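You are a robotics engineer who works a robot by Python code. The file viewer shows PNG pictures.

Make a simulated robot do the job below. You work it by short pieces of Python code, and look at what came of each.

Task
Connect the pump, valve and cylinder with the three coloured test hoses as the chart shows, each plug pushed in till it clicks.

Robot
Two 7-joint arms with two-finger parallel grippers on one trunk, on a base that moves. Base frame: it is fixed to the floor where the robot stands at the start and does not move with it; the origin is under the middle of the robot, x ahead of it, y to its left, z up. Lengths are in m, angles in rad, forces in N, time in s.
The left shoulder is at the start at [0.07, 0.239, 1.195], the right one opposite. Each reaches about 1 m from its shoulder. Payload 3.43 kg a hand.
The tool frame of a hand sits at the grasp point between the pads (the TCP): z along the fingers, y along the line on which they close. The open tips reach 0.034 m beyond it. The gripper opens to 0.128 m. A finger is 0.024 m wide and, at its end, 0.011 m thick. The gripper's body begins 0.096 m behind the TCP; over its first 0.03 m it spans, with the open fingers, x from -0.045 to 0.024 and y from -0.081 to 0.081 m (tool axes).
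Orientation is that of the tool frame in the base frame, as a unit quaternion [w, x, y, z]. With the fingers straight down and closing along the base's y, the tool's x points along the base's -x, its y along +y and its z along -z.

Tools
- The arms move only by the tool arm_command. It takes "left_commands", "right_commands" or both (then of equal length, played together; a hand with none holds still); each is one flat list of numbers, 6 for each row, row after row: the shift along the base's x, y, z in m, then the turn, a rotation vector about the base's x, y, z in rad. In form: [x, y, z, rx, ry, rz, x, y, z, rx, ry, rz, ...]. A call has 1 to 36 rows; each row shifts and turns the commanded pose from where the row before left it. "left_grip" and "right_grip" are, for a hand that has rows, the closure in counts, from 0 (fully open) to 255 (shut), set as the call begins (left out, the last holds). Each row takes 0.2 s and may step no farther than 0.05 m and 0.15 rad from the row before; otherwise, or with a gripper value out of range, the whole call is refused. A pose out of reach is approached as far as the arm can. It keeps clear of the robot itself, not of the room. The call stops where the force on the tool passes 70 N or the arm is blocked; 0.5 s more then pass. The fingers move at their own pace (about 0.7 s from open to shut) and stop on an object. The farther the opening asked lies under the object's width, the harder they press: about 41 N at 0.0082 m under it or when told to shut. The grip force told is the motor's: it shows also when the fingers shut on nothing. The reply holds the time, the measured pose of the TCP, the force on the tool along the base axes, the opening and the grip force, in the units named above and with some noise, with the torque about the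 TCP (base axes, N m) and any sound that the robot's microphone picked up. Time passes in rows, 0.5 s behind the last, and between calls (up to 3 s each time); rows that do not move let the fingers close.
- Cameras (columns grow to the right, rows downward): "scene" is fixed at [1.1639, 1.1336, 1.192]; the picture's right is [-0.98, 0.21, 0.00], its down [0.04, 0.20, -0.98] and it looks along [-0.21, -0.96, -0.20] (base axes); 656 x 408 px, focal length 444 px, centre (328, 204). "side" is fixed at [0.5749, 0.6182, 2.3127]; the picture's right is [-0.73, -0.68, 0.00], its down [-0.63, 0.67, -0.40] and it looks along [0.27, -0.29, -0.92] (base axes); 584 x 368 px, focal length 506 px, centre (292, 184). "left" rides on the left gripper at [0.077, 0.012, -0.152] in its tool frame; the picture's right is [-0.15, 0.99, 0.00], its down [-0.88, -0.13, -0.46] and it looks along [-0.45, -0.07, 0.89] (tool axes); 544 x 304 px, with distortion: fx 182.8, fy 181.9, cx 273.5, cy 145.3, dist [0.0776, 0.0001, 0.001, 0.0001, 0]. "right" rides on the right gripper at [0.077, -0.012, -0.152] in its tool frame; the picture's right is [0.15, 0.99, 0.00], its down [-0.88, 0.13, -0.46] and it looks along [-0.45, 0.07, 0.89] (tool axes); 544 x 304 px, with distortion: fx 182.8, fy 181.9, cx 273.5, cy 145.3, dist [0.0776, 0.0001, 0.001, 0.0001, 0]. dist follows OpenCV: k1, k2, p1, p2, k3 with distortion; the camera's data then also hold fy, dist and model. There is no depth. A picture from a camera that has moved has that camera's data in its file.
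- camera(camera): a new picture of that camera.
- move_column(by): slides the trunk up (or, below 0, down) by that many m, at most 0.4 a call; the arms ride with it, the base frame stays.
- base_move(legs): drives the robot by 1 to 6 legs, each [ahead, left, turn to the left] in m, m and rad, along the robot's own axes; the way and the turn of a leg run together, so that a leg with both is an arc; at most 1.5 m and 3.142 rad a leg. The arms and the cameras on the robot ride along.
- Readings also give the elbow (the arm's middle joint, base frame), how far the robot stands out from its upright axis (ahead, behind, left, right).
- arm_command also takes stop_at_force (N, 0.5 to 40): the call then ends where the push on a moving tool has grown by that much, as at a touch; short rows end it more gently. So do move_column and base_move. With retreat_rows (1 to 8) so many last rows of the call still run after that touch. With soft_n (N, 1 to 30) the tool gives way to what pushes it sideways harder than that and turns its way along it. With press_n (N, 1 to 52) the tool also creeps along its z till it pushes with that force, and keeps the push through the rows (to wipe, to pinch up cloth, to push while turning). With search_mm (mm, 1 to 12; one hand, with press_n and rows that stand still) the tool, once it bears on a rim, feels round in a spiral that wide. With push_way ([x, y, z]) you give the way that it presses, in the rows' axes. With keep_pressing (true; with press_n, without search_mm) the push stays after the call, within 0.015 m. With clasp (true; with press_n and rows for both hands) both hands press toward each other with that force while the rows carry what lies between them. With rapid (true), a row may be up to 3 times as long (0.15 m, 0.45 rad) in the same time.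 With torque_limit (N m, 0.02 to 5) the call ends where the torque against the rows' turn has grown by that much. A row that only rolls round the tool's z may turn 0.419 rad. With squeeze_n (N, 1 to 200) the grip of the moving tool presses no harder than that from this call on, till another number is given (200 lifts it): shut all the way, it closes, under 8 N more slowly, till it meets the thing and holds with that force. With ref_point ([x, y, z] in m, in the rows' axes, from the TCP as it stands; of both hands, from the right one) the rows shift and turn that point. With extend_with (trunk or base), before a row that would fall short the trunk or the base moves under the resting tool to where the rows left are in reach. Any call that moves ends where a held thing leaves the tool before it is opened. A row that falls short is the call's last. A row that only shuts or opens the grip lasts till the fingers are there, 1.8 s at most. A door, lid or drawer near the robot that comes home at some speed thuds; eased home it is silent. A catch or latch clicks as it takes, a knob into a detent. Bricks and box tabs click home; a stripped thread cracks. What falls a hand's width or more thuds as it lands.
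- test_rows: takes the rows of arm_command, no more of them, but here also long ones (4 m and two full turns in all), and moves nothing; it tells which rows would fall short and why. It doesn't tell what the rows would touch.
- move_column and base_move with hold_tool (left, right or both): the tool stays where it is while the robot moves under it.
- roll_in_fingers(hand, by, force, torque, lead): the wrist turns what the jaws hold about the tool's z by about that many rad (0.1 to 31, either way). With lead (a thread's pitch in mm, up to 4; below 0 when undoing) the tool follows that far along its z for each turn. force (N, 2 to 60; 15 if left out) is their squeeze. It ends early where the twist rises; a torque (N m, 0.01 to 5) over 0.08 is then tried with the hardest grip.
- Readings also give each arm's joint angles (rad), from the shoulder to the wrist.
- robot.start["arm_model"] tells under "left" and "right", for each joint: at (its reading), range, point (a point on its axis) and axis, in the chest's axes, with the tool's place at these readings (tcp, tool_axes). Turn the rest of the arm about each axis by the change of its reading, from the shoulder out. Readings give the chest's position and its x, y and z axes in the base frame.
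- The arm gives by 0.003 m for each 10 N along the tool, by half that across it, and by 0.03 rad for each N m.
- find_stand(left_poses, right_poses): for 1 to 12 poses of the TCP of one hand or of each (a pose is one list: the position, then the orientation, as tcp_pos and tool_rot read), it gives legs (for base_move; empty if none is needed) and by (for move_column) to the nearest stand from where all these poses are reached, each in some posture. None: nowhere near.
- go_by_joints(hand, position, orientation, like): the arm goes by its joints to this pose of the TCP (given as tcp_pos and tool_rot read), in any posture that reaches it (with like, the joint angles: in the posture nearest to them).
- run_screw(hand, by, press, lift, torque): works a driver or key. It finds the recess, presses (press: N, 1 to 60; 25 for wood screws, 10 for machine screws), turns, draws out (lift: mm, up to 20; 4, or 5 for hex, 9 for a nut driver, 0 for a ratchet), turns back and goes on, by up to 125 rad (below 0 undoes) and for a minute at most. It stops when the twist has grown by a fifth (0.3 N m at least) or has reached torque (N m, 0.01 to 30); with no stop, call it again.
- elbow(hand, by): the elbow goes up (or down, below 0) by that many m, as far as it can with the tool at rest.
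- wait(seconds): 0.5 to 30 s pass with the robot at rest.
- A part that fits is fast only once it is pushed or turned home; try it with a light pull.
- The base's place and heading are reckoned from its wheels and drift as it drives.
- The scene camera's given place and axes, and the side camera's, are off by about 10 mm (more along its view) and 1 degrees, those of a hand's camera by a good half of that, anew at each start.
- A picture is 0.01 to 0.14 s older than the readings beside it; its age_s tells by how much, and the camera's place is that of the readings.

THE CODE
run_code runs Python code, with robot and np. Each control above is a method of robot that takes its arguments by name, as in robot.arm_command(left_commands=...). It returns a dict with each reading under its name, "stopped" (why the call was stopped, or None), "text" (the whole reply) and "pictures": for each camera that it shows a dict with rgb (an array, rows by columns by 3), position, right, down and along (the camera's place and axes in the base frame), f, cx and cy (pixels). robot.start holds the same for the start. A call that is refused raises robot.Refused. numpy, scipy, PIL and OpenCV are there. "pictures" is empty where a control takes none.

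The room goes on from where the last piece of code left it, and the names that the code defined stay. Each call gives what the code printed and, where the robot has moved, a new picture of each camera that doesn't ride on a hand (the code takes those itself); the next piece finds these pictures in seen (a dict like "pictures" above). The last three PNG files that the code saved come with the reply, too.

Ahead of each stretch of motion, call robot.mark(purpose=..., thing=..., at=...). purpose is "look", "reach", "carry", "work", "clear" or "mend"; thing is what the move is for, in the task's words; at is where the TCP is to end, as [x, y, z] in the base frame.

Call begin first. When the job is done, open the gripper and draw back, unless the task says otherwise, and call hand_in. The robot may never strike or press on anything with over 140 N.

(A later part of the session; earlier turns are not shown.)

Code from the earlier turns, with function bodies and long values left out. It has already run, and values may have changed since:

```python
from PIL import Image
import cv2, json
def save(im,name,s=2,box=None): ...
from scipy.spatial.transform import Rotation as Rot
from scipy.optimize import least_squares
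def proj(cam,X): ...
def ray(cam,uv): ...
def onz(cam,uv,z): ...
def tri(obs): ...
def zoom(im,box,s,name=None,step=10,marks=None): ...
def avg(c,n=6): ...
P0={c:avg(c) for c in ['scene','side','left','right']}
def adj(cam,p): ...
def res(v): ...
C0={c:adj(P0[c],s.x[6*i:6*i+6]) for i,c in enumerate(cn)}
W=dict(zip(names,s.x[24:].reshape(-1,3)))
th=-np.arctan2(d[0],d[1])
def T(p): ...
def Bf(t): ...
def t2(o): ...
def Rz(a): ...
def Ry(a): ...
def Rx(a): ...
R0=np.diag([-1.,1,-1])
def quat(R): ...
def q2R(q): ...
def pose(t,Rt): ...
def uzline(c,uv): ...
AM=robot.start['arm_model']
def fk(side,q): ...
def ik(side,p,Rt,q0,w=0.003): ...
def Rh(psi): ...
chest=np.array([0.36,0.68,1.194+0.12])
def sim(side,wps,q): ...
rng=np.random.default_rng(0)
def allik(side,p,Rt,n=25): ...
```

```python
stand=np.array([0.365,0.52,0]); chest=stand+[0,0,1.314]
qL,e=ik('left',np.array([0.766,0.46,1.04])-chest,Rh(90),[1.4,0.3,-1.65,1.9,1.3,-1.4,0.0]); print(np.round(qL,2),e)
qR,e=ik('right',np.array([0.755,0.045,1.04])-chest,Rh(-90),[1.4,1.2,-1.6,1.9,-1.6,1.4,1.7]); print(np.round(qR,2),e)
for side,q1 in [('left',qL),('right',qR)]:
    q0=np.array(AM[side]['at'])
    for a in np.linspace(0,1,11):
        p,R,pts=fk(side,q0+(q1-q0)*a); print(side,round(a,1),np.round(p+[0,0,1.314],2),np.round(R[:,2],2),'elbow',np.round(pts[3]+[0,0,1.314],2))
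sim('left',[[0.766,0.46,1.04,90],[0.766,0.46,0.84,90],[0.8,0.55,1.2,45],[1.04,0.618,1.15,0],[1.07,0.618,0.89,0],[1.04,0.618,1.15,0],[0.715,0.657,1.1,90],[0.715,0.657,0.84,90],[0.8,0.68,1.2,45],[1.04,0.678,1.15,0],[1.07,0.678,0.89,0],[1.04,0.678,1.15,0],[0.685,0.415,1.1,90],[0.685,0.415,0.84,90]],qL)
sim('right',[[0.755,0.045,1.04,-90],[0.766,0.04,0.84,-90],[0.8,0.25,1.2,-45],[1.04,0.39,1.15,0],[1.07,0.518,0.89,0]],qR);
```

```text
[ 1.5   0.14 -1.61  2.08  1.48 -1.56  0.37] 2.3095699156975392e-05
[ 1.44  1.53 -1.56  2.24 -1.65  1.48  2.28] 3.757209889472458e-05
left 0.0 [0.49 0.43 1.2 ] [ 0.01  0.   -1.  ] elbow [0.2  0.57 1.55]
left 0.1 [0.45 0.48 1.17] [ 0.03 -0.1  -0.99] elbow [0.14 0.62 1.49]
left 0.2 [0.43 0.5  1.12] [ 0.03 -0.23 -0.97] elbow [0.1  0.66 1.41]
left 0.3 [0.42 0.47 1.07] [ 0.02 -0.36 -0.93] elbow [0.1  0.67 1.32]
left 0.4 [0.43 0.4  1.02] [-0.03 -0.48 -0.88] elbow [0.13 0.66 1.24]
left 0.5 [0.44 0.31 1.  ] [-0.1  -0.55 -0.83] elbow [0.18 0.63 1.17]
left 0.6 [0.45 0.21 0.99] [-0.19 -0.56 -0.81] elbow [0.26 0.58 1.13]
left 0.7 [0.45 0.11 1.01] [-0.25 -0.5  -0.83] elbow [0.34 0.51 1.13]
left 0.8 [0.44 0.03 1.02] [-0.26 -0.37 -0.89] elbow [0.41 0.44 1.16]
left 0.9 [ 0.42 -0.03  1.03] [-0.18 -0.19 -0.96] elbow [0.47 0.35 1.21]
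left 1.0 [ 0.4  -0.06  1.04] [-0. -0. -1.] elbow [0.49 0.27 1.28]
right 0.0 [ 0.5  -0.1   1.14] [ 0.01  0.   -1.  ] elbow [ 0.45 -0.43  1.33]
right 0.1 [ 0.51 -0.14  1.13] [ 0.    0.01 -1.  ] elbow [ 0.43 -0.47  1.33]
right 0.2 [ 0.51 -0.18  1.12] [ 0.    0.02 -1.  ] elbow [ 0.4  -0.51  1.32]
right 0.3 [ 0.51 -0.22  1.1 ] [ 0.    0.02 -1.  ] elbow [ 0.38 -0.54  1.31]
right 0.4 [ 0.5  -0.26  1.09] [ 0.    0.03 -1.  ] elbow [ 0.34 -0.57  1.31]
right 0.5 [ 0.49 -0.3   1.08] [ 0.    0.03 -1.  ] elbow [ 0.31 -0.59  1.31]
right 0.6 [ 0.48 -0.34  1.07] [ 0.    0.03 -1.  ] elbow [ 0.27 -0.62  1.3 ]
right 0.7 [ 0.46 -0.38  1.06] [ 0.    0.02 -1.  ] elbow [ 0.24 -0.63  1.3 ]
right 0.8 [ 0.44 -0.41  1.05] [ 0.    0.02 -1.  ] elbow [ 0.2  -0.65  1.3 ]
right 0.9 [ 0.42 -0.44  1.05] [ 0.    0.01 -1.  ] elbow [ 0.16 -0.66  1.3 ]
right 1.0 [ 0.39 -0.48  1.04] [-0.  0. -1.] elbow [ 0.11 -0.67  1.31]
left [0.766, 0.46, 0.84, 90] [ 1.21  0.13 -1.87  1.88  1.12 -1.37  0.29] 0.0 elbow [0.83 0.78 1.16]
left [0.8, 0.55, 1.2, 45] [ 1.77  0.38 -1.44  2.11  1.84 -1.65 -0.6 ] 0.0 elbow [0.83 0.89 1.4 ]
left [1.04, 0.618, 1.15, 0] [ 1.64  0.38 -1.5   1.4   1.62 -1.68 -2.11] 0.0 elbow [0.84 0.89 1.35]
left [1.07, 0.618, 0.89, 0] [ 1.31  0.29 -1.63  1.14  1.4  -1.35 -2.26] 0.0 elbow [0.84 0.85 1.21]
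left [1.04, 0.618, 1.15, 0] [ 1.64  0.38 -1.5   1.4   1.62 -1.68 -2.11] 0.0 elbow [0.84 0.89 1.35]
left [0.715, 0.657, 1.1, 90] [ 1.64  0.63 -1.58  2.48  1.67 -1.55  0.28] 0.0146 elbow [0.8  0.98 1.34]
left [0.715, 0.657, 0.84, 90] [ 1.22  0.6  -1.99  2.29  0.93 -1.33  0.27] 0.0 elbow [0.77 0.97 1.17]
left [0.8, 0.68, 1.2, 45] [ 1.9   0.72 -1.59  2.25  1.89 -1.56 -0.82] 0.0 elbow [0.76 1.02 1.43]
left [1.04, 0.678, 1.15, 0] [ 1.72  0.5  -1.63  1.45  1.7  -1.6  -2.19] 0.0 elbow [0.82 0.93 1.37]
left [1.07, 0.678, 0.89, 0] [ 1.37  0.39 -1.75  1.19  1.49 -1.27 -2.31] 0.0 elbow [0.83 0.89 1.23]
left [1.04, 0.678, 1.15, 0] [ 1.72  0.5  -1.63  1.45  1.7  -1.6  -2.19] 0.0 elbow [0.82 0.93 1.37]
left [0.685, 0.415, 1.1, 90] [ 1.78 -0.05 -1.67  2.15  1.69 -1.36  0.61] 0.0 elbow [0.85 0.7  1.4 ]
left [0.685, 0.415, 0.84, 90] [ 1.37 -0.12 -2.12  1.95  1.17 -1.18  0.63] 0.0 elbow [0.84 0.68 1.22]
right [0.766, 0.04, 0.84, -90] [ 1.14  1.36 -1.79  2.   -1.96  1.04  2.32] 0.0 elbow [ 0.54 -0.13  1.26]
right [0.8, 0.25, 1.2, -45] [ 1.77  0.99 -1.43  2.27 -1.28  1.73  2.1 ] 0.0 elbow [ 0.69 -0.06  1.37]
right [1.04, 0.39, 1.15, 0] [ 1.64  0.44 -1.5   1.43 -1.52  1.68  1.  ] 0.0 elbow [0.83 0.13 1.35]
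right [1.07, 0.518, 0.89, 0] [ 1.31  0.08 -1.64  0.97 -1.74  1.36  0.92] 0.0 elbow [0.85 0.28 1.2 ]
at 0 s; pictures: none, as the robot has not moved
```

```python
def show(r,keys=None):
    print(r['text'] if keys is None else {k:r.get(k) for k in keys}, '| stopped:',r['stopped'])
robot.mark(purpose='reach',thing='yellow hose plugs',at=list(Bf([0.755,0.045,1.04])))
r=robot.move_column(by=0.12); print(r['stopped'],r['chest position'])
pR=np.array([0.755,0.045,1.04])-stand; pL=np.array([0.766,0.46,1.05])-stand
robot.mark(purpose='reach',thing='yellow hose, right plug',at=list(pR))
r=robot.go_by_joints(hand='right',position=list(pR),orientation=quat(Rh(-90)),like=list(qR)); show(r)
robot.mark(purpose='reach',thing='yellow hose, left plug',at=list(pL))
r=robot.go_by_joints(hand='left',position=list(pL),orientation=quat(Rh(90)),like=list(qL)); show(r)
```

```text
None [0.0046, 0.0006, 1.3142]
t: 8.9
left_tcp_pos: [0.4953, 0.4292, 1.198]
left_tool_rot: [-0.001, 0.0, 1.0, 0.001]
left_wrist_force: [-0.2, 0.2, -0.1]
left_wrist_torque: [-0.02, 0.01, 0.0]
left_gripper_width: 0.1279
left_grip_force: 0.0
left_joint angles: [-0.433, 2.217, 0.321, 1.988, 2.056, -1.185, 0.567]
left_elbow: [0.2102, 0.5753, 1.5485]
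right_tcp_pos: [0.3905, -0.4751, 1.0392]
right_tool_rot: [0.002, -0.707, 0.707, 0.001]
right_wrist_force: [-0.1, -0.4, 0.3]
right_wrist_torque: [-0.01, -0.02, 0.03]
right_gripper_width: 0.1281
right_grip_force: 0.1
right_joint angles: [1.285, 1.553, -1.414, 2.251, -1.656, 1.47, 2.272]
right_elbow: [0.1089, -0.6682, 1.311]
trunk travel left (down, up): [-0.795, 0.145]
robot x, y, heading: [0.0018, 0.002, 0.001]
stands out: [0.553, 0.299, 0.663, 0.741]
chest position: [0.0034, -0.0006, 1.318]
chest axes: [[1.0, 0.0, -0.0025], [0.0, 1.0, 0.0003], [0.0025, -0.0003, 1.0]] | stopped: None
t: 16.0
left_tcp_pos: [0.4015, -0.0611, 1.0504]
left_tool_rot: [-0.001, 0.708, 0.707, 0.001]
left_wrist_force: [-0.4, -0.4, -0.3]
left_wrist_torque: [-0.03, 0.03, 0.0]
left_gripper_width: 0.1279
left_grip_force: 0.0
left_joint angles: [1.52, 0.134, -1.6, 2.105, 1.506, -1.567, 0.4]
left_elbow: [0.4993, 0.2671, 1.2912]
right_tcp_pos: [0.3903, -0.4753, 1.0388]
right_tool_rot: [0.002, -0.707, 0.707, 0.001]
right_wrist_force: [0.0, -0.3, -0.5]
right_wrist_torque: [0.01, 0.02, -0.02]
right_gripper_width: 0.1281
right_grip_force: 0.1
right_joint angles: [1.293, 1.553, -1.405, 2.258, -1.649, 1.484, 2.279]
right_elbow: [0.1084, -0.6645, 1.3067]
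trunk travel left (down, up): [-0.795, 0.145]
robot x, y, heading: [0.0018, 0.002, 0.001]
stands out: [0.574, 0.299, 0.332, 0.744]
chest position: [0.0046, -0.0022, 1.3135]
chest axes: [[1.0, 0.0, -0.0031], [0.0, 1.0, 0.0021], [0.0031, -0.0021, 1.0]] | stopped: None
at 16 s; pictures: scene, side
```

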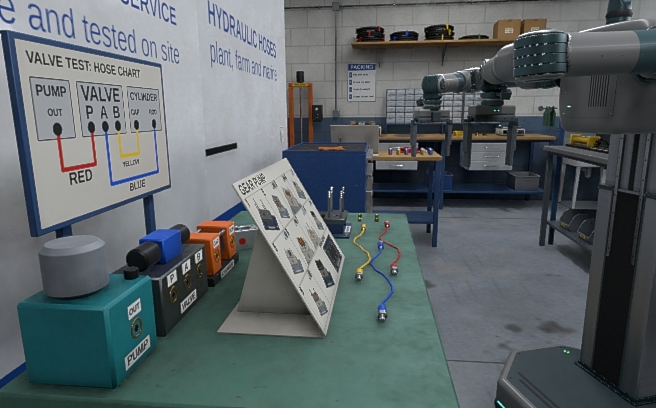

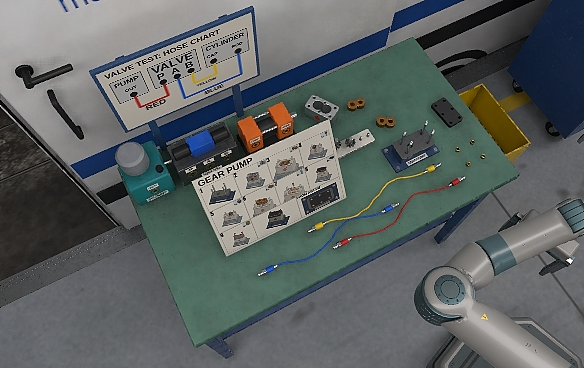

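```python
SH={}
def snap(tag,cams=('scene','side','left','right'),n=5):
    out={}
    for c in cams:
        L=[robot.camera(camera=c) for i in range(n)]
        o=dict(L[-1]['pictures'][c]); o['rgb']=np.mean([l['pictures'][c]['rgb'].astype(float) for l in L],0).round().astype(np.uint8)
        if c in('left','right'):
            for k in ['position','right','down','along']: o[k]=np.mean([l['pictures'][c][k] for l in L],0)
        out[c]=o
    SH[tag]=out; return out
rr=robot.camera(camera='left'); print(rr.keys()); print(rr['text'])
S=snap('s1'); 
dth=th-0.001; D=Bf(stand)-[0.0018,0.002,0]
leg=(dth/2)/np.sin(dth/2)*(Rz(-dth/2-0.001)@D); print(leg,Bf(stand))
robot.mark(purpose='reach',thing='yellow hose plugs',at=list(Bf([0.766,0.46,1.05])))
r=robot.base_move(legs=[[float(leg[0]),float(leg[1]),float(dth)]]); show(r)
S=snap('s2')
save(np.vstack([S['left']['rgb'],S['right']['rgb']]),'hands.png',2.5)
```

```text
dict_keys(['stopped', 'text', 'taken', 'pictures'])
taken
[0.44556765 0.45317278 0.        ] [0.51272186 0.37515503 0.        ]
t: 19.6
left_tcp_pos: [0.8753, 0.1892, 1.0513]
left_tool_rot: [0.0, 0.808, 0.589, 0.001]
left_wrist_force: [0.2, -0.7, 0.4]
left_wrist_torque: [0.02, 0.01, -0.03]
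left_gripper_width: 0.1279
left_grip_force: 0.0
left_joint angles: [1.52, 0.133, -1.6, 2.107, 1.506, -1.567, 0.4]
left_elbow: [1.0691, 0.4694, 1.2927]
right_tcp_pos: [0.7371, -0.2035, 1.0388]
right_tool_rot: [0.002, -0.59, 0.807, 0.0]
right_wrist_force: [-0.6, -0.1, -1.0]
right_wrist_torque: [0.01, 0.0, 0.01]
right_gripper_width: 0.1281
right_grip_force: 0.1
right_joint angles: [1.293, 1.555, -1.407, 2.26, -1.649, 1.482, 2.278]
right_elbow: [0.4116, -0.2989, 1.308]
trunk travel left (down, up): [-0.795, 0.145]
robot x, y, heading: [0.5105, 0.368, -0.312]
stands out: [0.573, 0.299, 0.33, 0.745]
chest position: [0.5156, 0.3642, 1.3147]
chest axes: [[0.9528, -0.3036, -0.0024], [0.3037, 0.9528, 0.0028], [0.0015, -0.0034, 1.0]] | stopped: None
at 20 s; pictures: scene, side, hands.png
```

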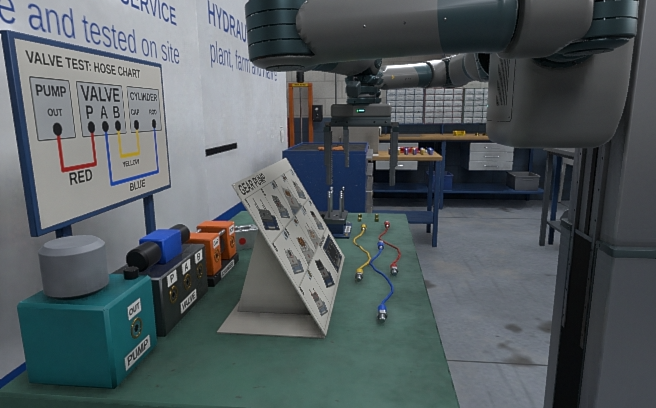

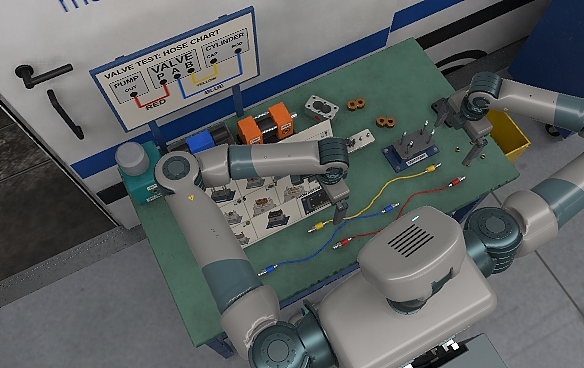

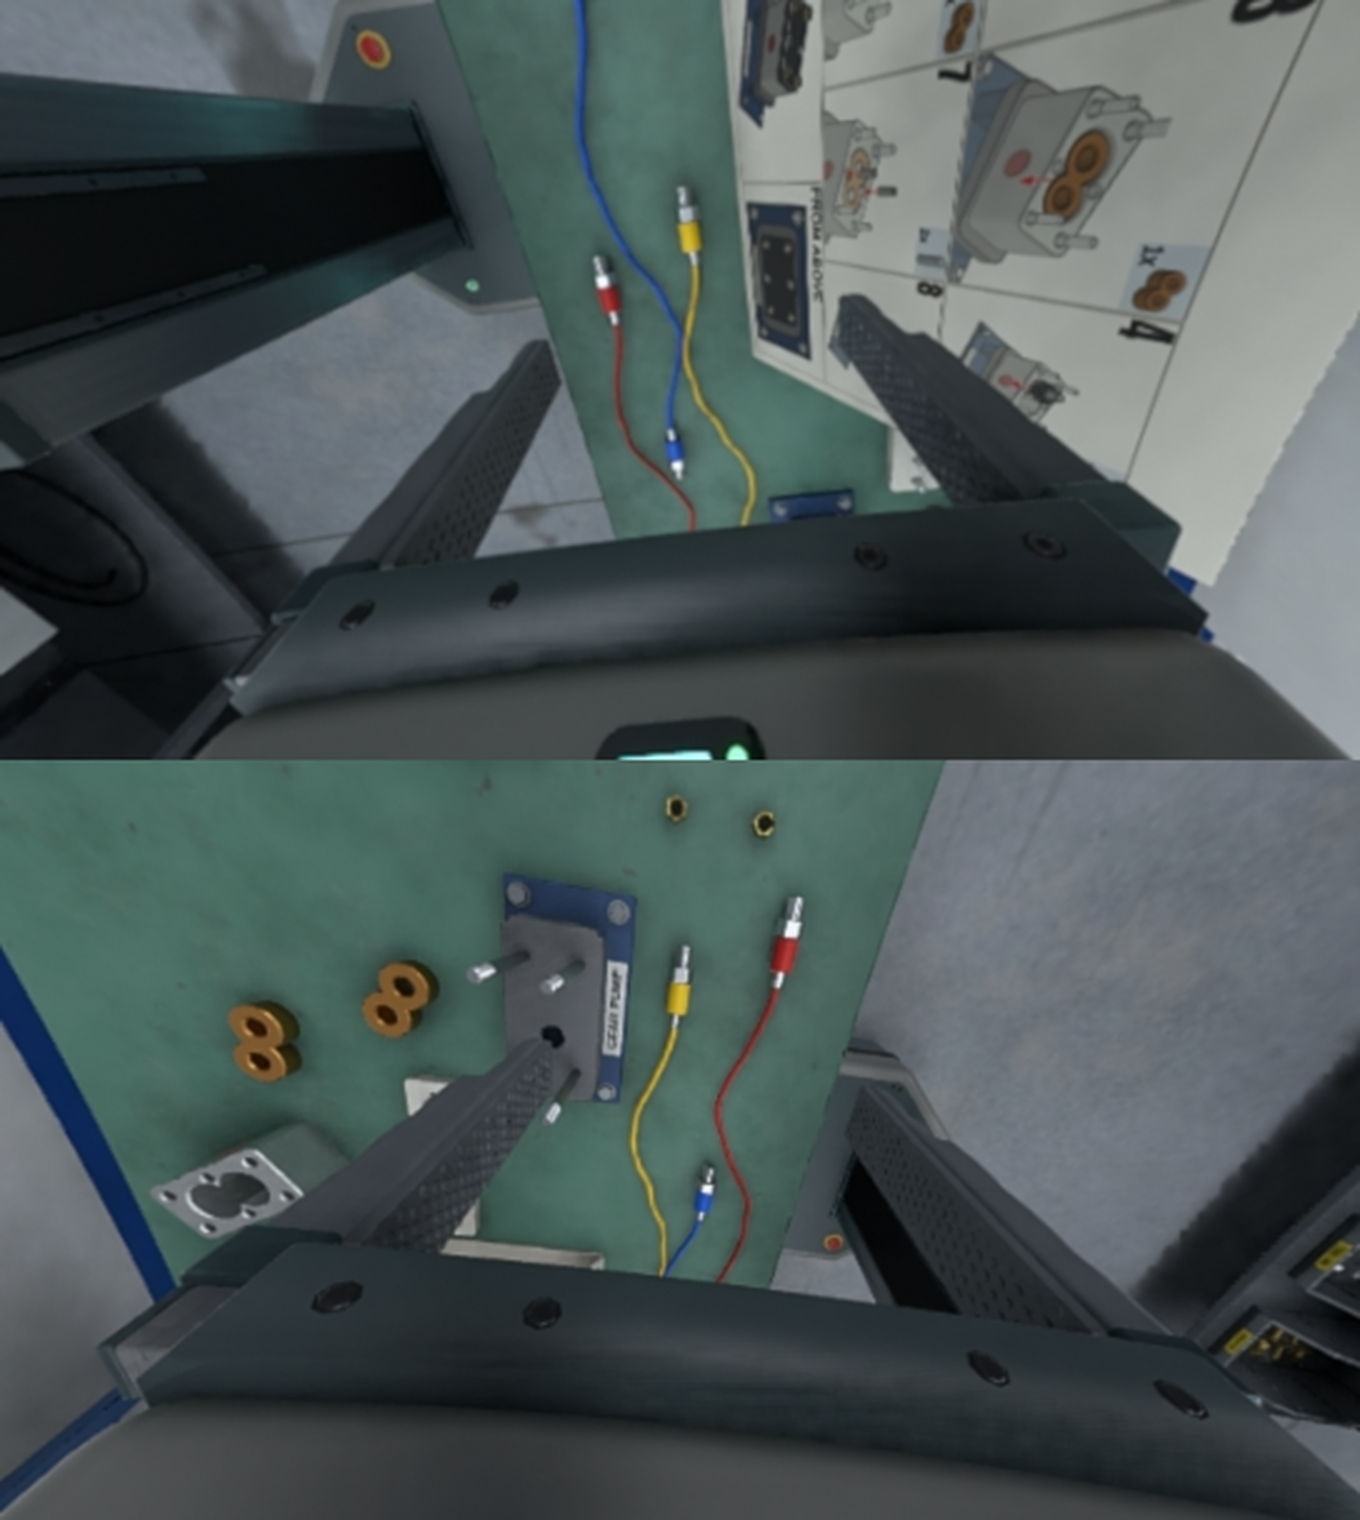

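```python
S=SH['s2']
zoom(S['left']['rgb'],(200,50,360,220),8,'a.png',marks=proj(S['left'],[W[k] for k in ['yL','rL','bR','cBR']]))
zoom(S['right']['rgb'],(170,0,360,200),7,'b.png',marks=proj(S['right'],[W[k] for k in ['yR','rR','bR','N2','N4','SBR','SFR','SFL']]))
tips=[]
for h in ['left','right']:
    p=np.array(r[h+'_tcp_pos']);R=q2R(r[h+'_tool_rot'])
    for y in (-0.064,0.064):
        for x in (-0.012,0.012): tips.append(p+R@[x,y,0.034])
    for y in (-0.081,0.081): tips.append(p+R@[0.024,y,-0.096])
zoom(S['scene']['rgb'],(300,60,440,210),9,'c.png',marks=proj(C0['scene'],tips))
r_s2=r
```

```text
at 20 s; pictures: a.png, b.png, c.png
```

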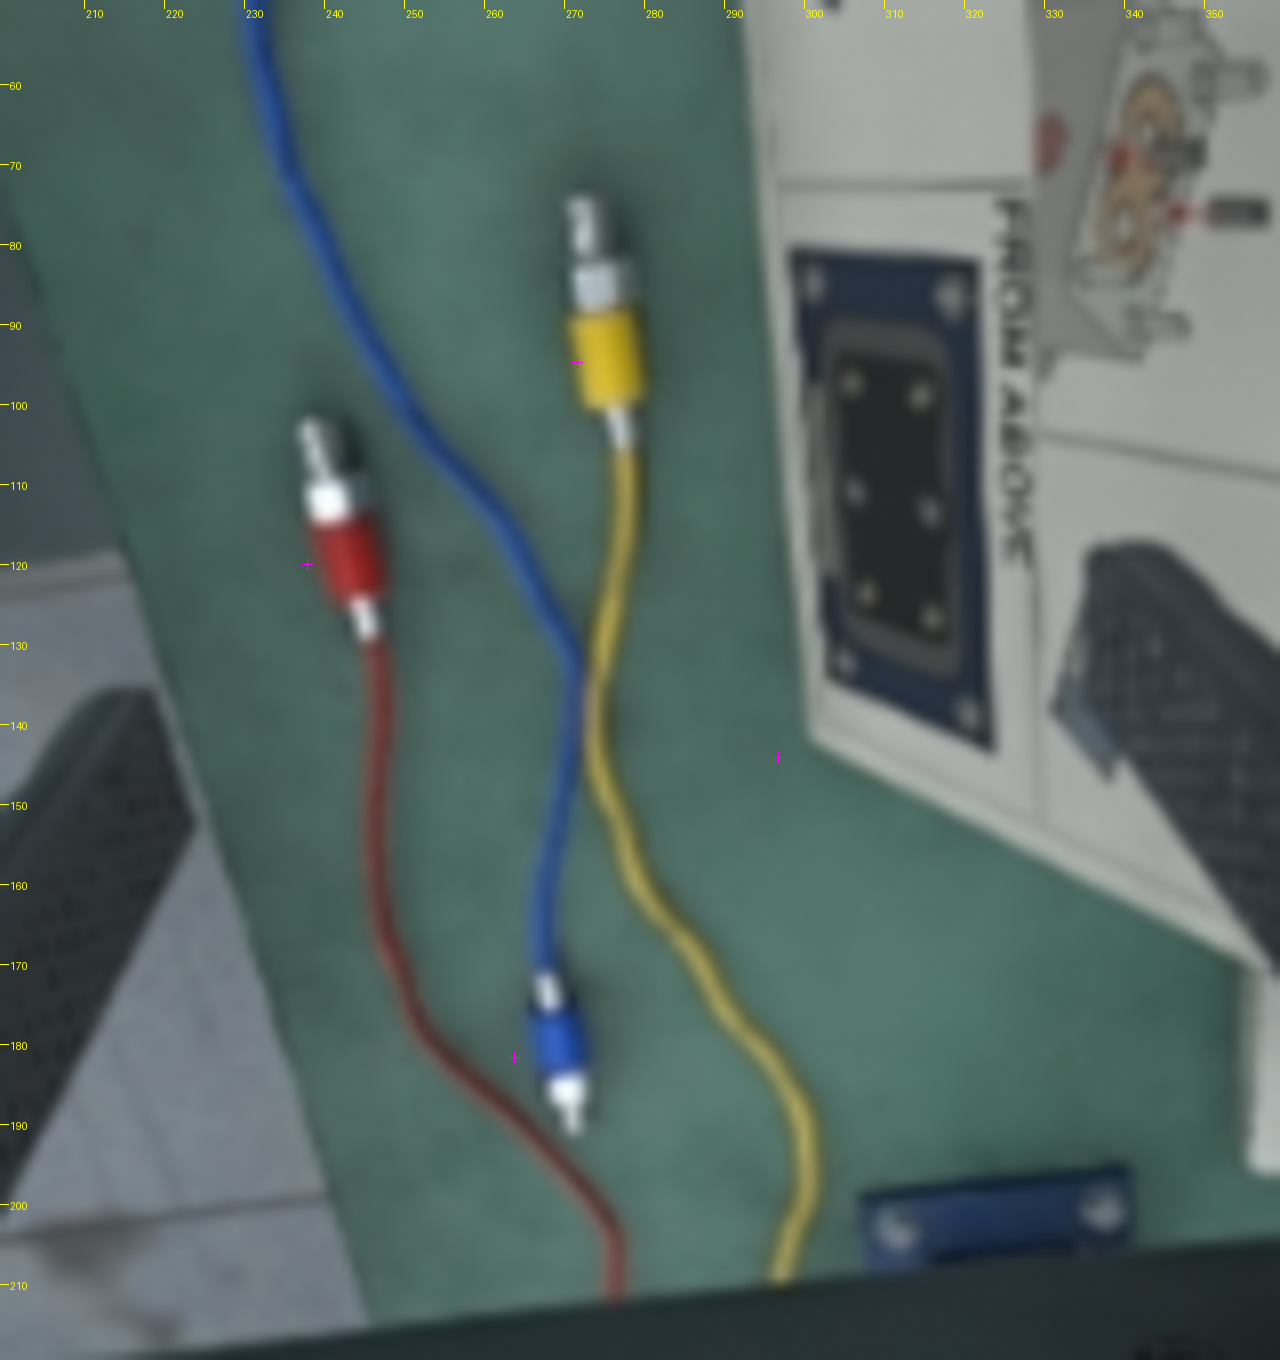

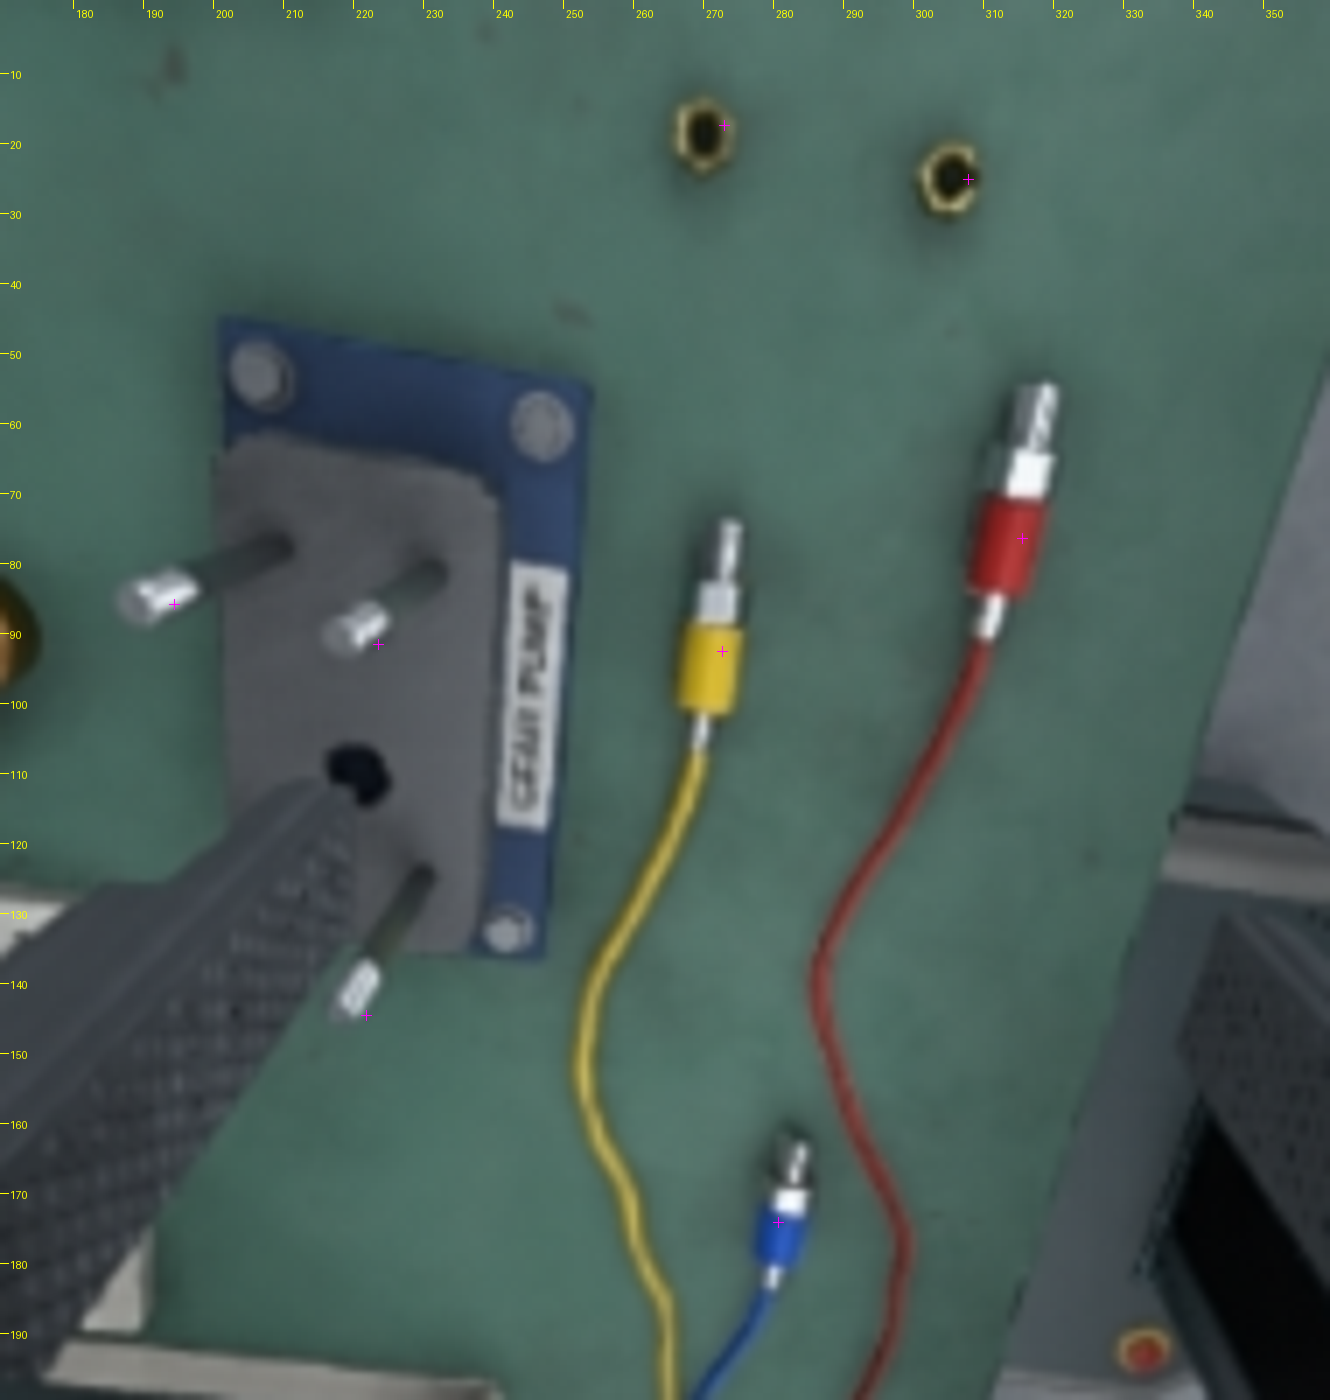

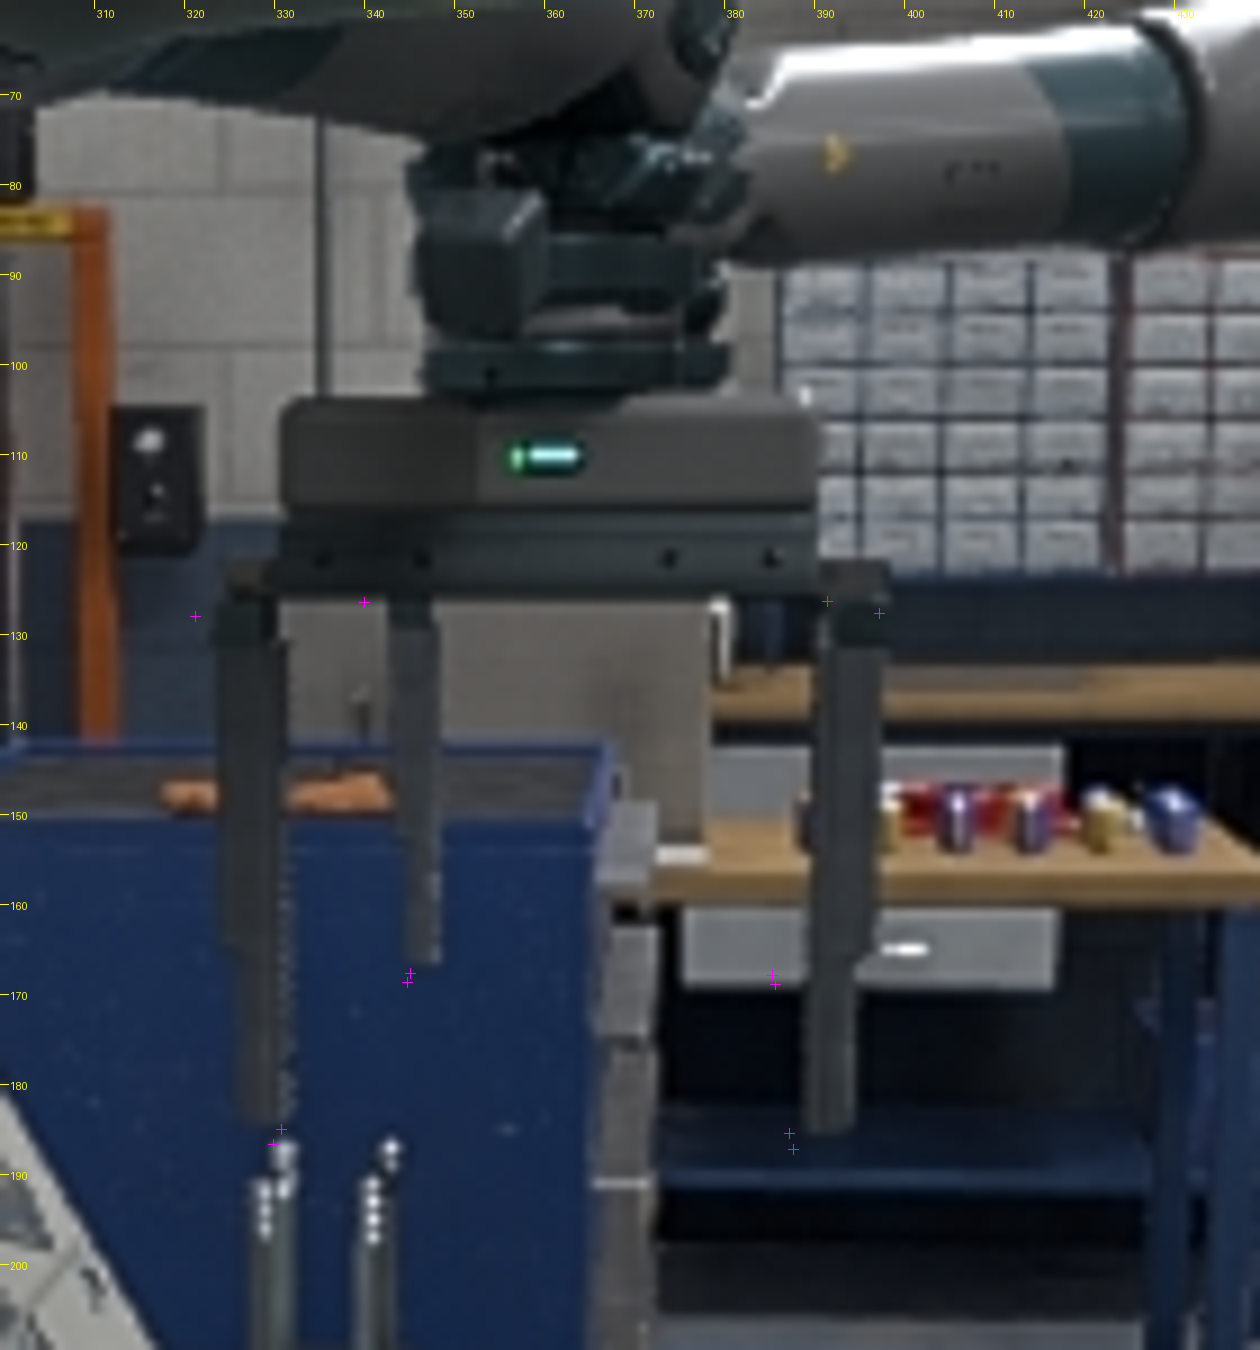

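```python
L=[robot.camera(camera='left')['pictures']['left'] for i in range(6)]
print(np.array([np.r_[l['position'],l['along']] for l in L]))
def mount(r,cam,h):
    R=q2R(r[h+'_tool_rot']); p=np.array(r[h+'_tcp_pos'])
    return np.round(R.T@(cam['position']-p),4),np.round(R.T@cam['right'],4),np.round(R.T@cam['along'],4)
for h in ['left','right']:
    print(mount(r_s2,S[h],h)); print(mount(robot.start,P0[h],h))
print(robot.start['pictures'].keys(), r_s2['pictures'].keys())
def tproj(h,pts):
    sg=1 if h=='left' else -1
    al=np.array([-0.450,-0.0665*sg,0.8905]); al/=np.linalg.norm(al); ri=np.array([-0.146*sg,0.9893,0]); ri-=al*(ri@al); ri/=np.linalg.norm(ri)
    c=dict(S[h]); c.update(position=np.array([0.077,0.012*sg,-0.152]),right=ri,along=al,down=np.cross(al,ri)); return proj(c,pts)
tp=[[x,y,0.034] for x in (-0.012,0.012) for y in (-0.064,0.064)]
a=zoom(SH['s1']['left']['rgb'],(180,100,380,180),8,marks=tproj('left',tp)); b=zoom(SH['s1']['right']['rgb'],(180,100,380,180),8,marks=tproj('right',tp))
Image.fromarray(np.vstack([np.array(a),np.array(b)])).save('a.png')
save(np.vstack([SH['s1']['left']['rgb'],SH['s1']['right']['rgb']]),'b.png',2)
```

```text
[[ 0.9107  0.2582  1.2029 -0.1989 -0.4061 -0.8919]
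 [ 0.9107  0.2582  1.2029 -0.1989 -0.4061 -0.8919]
 [ 0.9107  0.2582  1.2029 -0.1989 -0.4061 -0.8919]
 [ 0.9107  0.2582  1.2029 -0.1989 -0.4061 -0.8919]
 [ 0.9107  0.2582  1.2029 -0.1989 -0.4061 -0.8919]
 [ 0.9107  0.2582  1.2029 -0.1989 -0.4061 -0.8919]]
(array([ 0.0768,  0.0128, -0.1515]), array([-0.1477,  0.9891, -0.0011]), array([-0.4489, -0.0661,  0.8911]))
(array([ 0.0756,  0.011 , -0.1522]), array([-0.1465,  0.9892,  0.002 ]), array([-0.4511, -0.0686,  0.8899]))
(array([ 0.0759, -0.0128, -0.1526]), array([ 0.1464,  0.9893, -0.    ]), array([-0.4506,  0.0667,  0.8902]))
(array([ 0.0753, -0.01  , -0.1519]), array([ 0.1474,  0.9891, -0.0023]), array([-0.4472,  0.0688,  0.8919]))
dict_keys(['scene', 'right', 'left', 'side']) dict_keys([])
at 20 s; pictures: a.png, b.png
```

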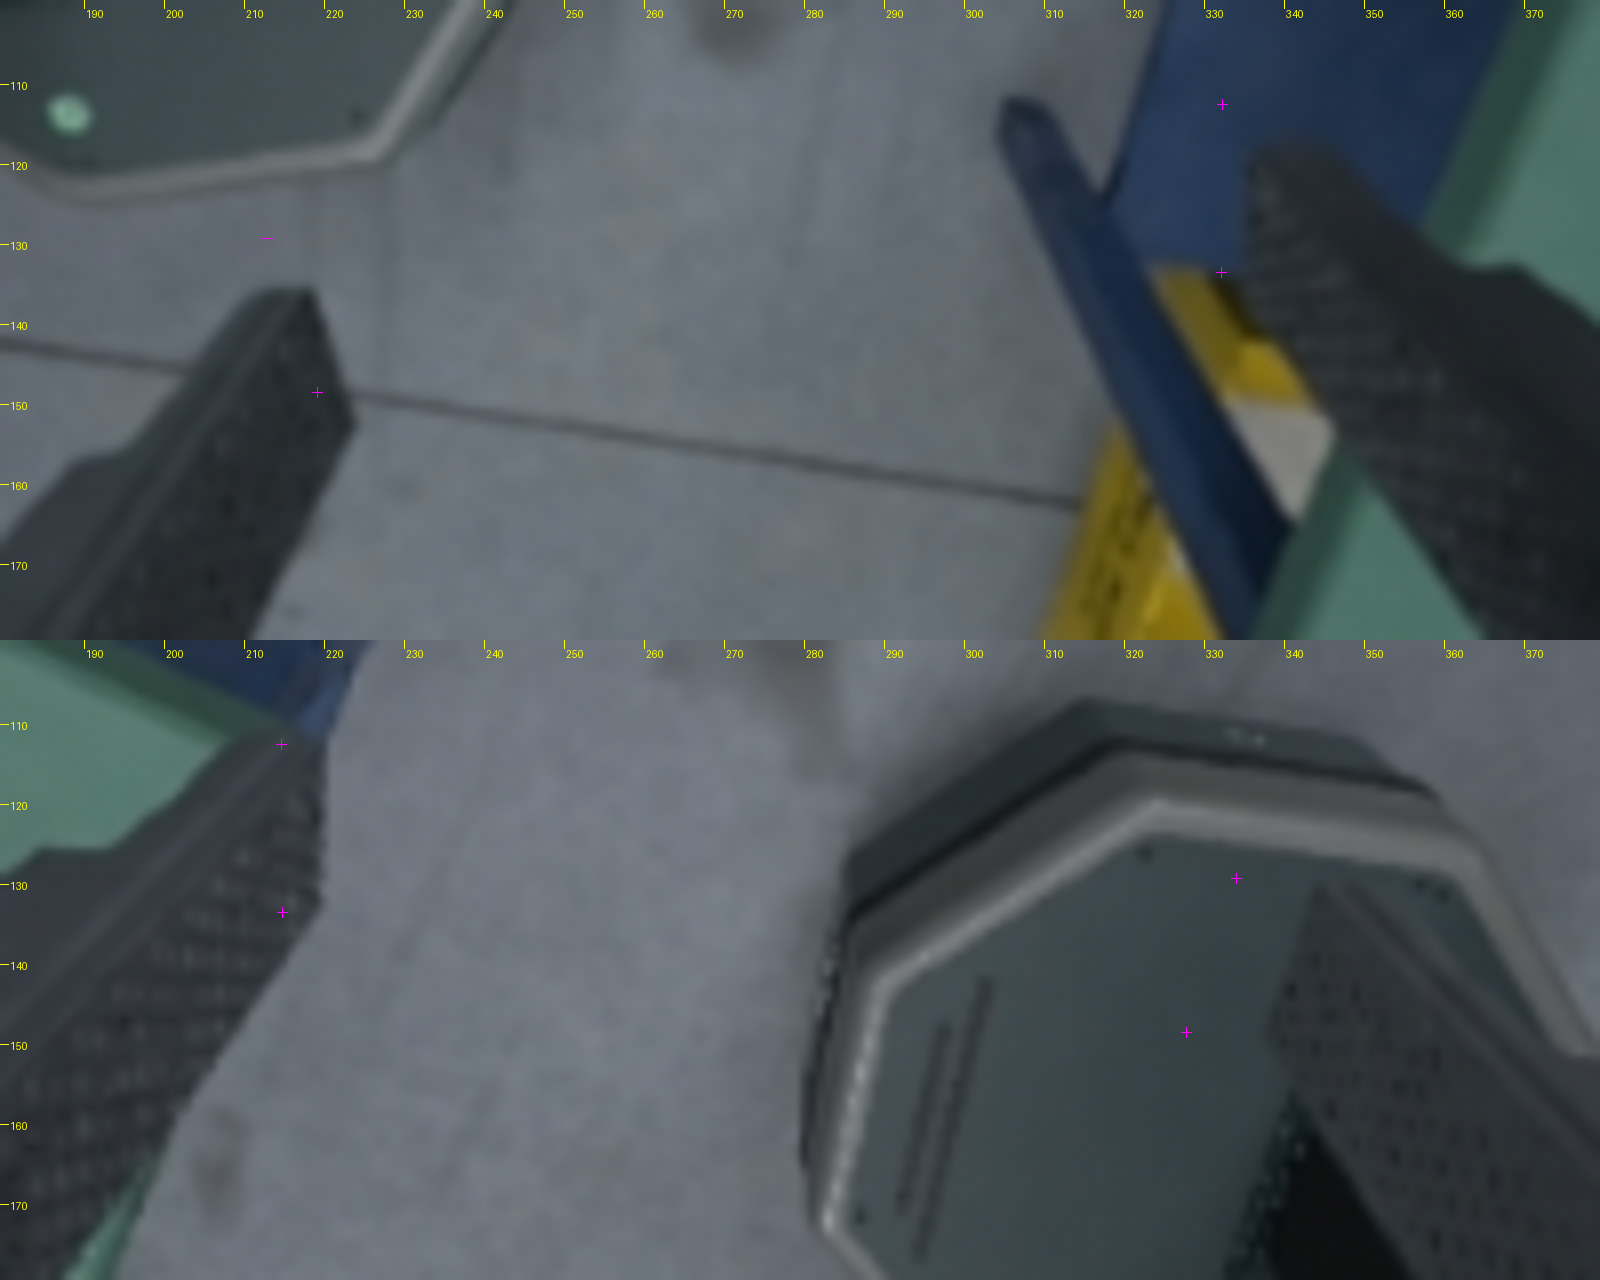

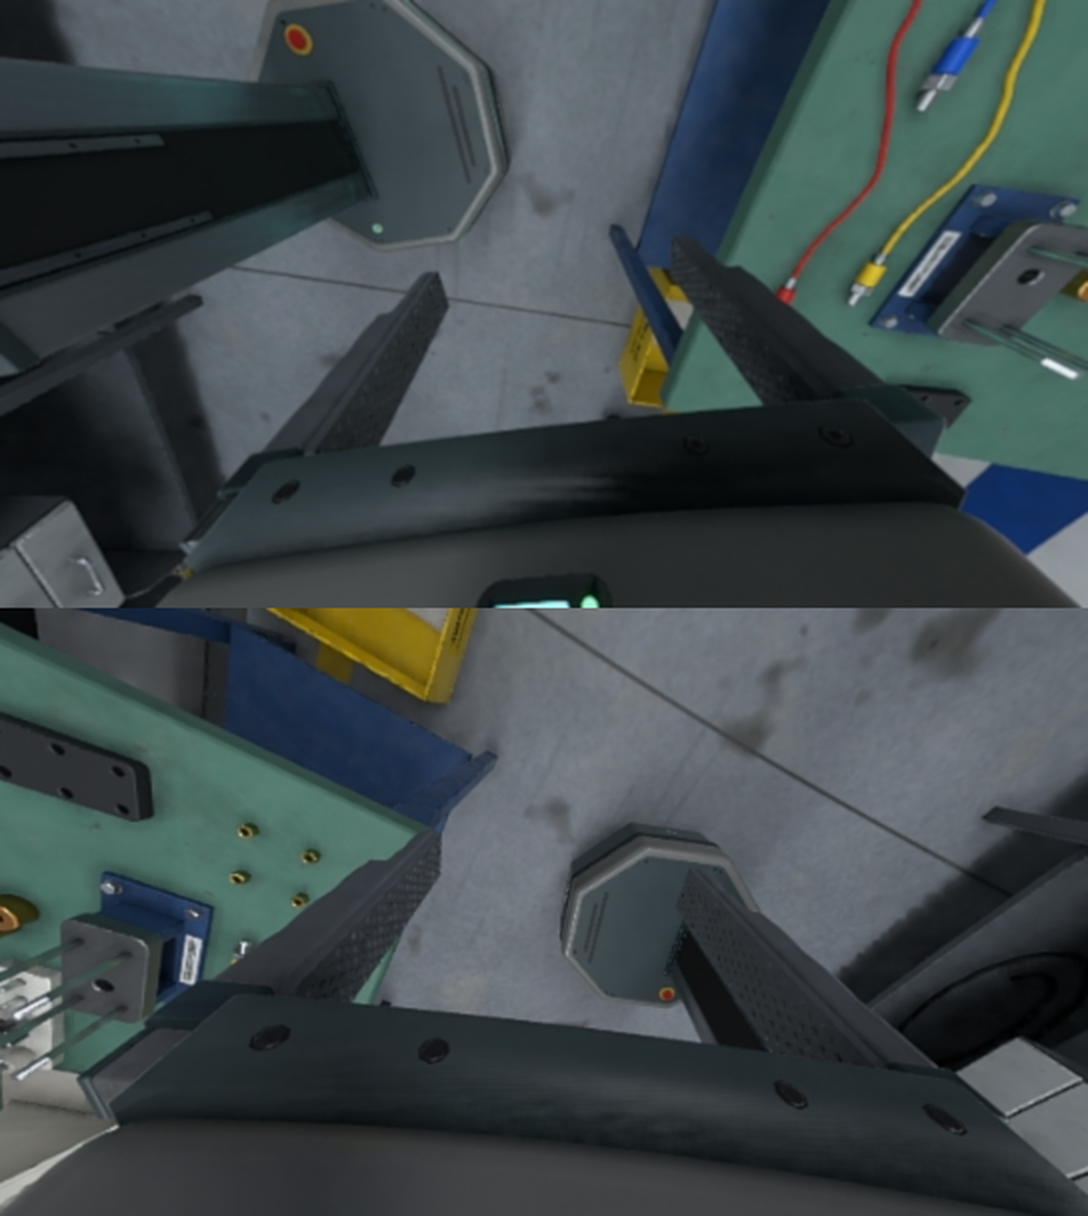

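```python
S1=SH['s1']
zoom(S1['left']['rgb'],(380,0,544,200),7,'a.png')
zoom(S1['right']['rgb'],(0,90,170,245),8,'b.png')
def darkc(im,uv,rad=9):
    g=im.astype(float).mean(2); x,y=int(round(uv[0])),int(round(uv[1]))
    Y,X=np.mgrid[y-rad:y+rad+1,x-rad-4:x+rad+5]; p=g[Y,X]; bg=np.percentile(p,60); lo=np.percentile(p,3)
    w=(p<(bg+lo)/2).astype(np.uint8); n,lab=cv2.connectedComponents(w); k=np.argmax(np.bincount(lab[w>0])); m=lab==k
    return np.array([X[m].mean(),Y[m].mean()])
for uv in [(142.5,245),(201,237.5),(347.5,222),(417.5,218)]: print(darkc(P0['left']['rgb'],uv))
for uv in [(134.5,214),(216,220.5),(395,242.5),(471.5,255)]: print(darkc(S['right']['rgb'],uv))
def colw(im,col):
    f=im.astype(float); R,G,B=f[...,0],f[...,1],f[...,2]; s=R+G+B+30
    if col=='y': return np.clip(((np.minimum(R,G*1.2)-B)/s-0.03)/0.2,0,1)
    if col=='r': return np.clip(((R-np.maximum(G,B))/s-0.0)/0.2,0,1)
    if col=='b': return np.clip(((B-np.maximum(G,R))/s-0.02)/0.16,0,1)
def sleeve(im,uv,col,rad=10):
    w=colw(im,col); x,y=int(round(uv[0])),int(round(uv[1]))
    Y,X=np.mgrid[max(0,y-rad):y+rad+1,max(0,x-rad):x+rad+1]; p=w[Y,X]
    n,lab=cv2.connectedComponents((p>0.5).astype(np.uint8)); k=lab[np.unravel_index(np.argmin((X-x)**2+(Y-y)**2+1e4*(lab==0)),X.shape)]
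    m=cv2.dilate((lab==k).astype(np.uint8),np.ones((3,3)))*p
    return np.array([(X*m).sum(),(Y*m).sum()])/m.sum()
for nm,sh,c,uv in [('yL',S,'left',(275.5,94)),('rL',S,'left',(243,119)),('bR',S,'left',(269.5,180)),('yR',S,'right',(271,95)),('rR',S,'right',(313.5,77)),('bR',S,'right',(281,176)),('bR',S1,'left',(478,27)),('yR',S1,'left',(435,137))]:
    print(nm,c,np.round(sleeve(sh[c]['rgb'],uv,nm[0]),2))
```

```text
[142.97183099 244.63380282]
[201.24675325 236.68831169]
[347.36585366 221.64634146]
[416.79411765 217.12745098]
[134.80952381 214.14965986]
[215.904 220.656]
[394.23076923 242.54700855]
[470.31034483 254.12931034]
yL left [275.67  94.27]
rL left [243.45 119.46]
bR left [269.43 179.58]
yR right [270.74  95.08]
rR right [313.26  77.57]
bR right [280.78 176.48]
bR left [477.78  27.2 ]
yR left [434.85 136.78]
at 20 s; pictures: a.png, b.png
```

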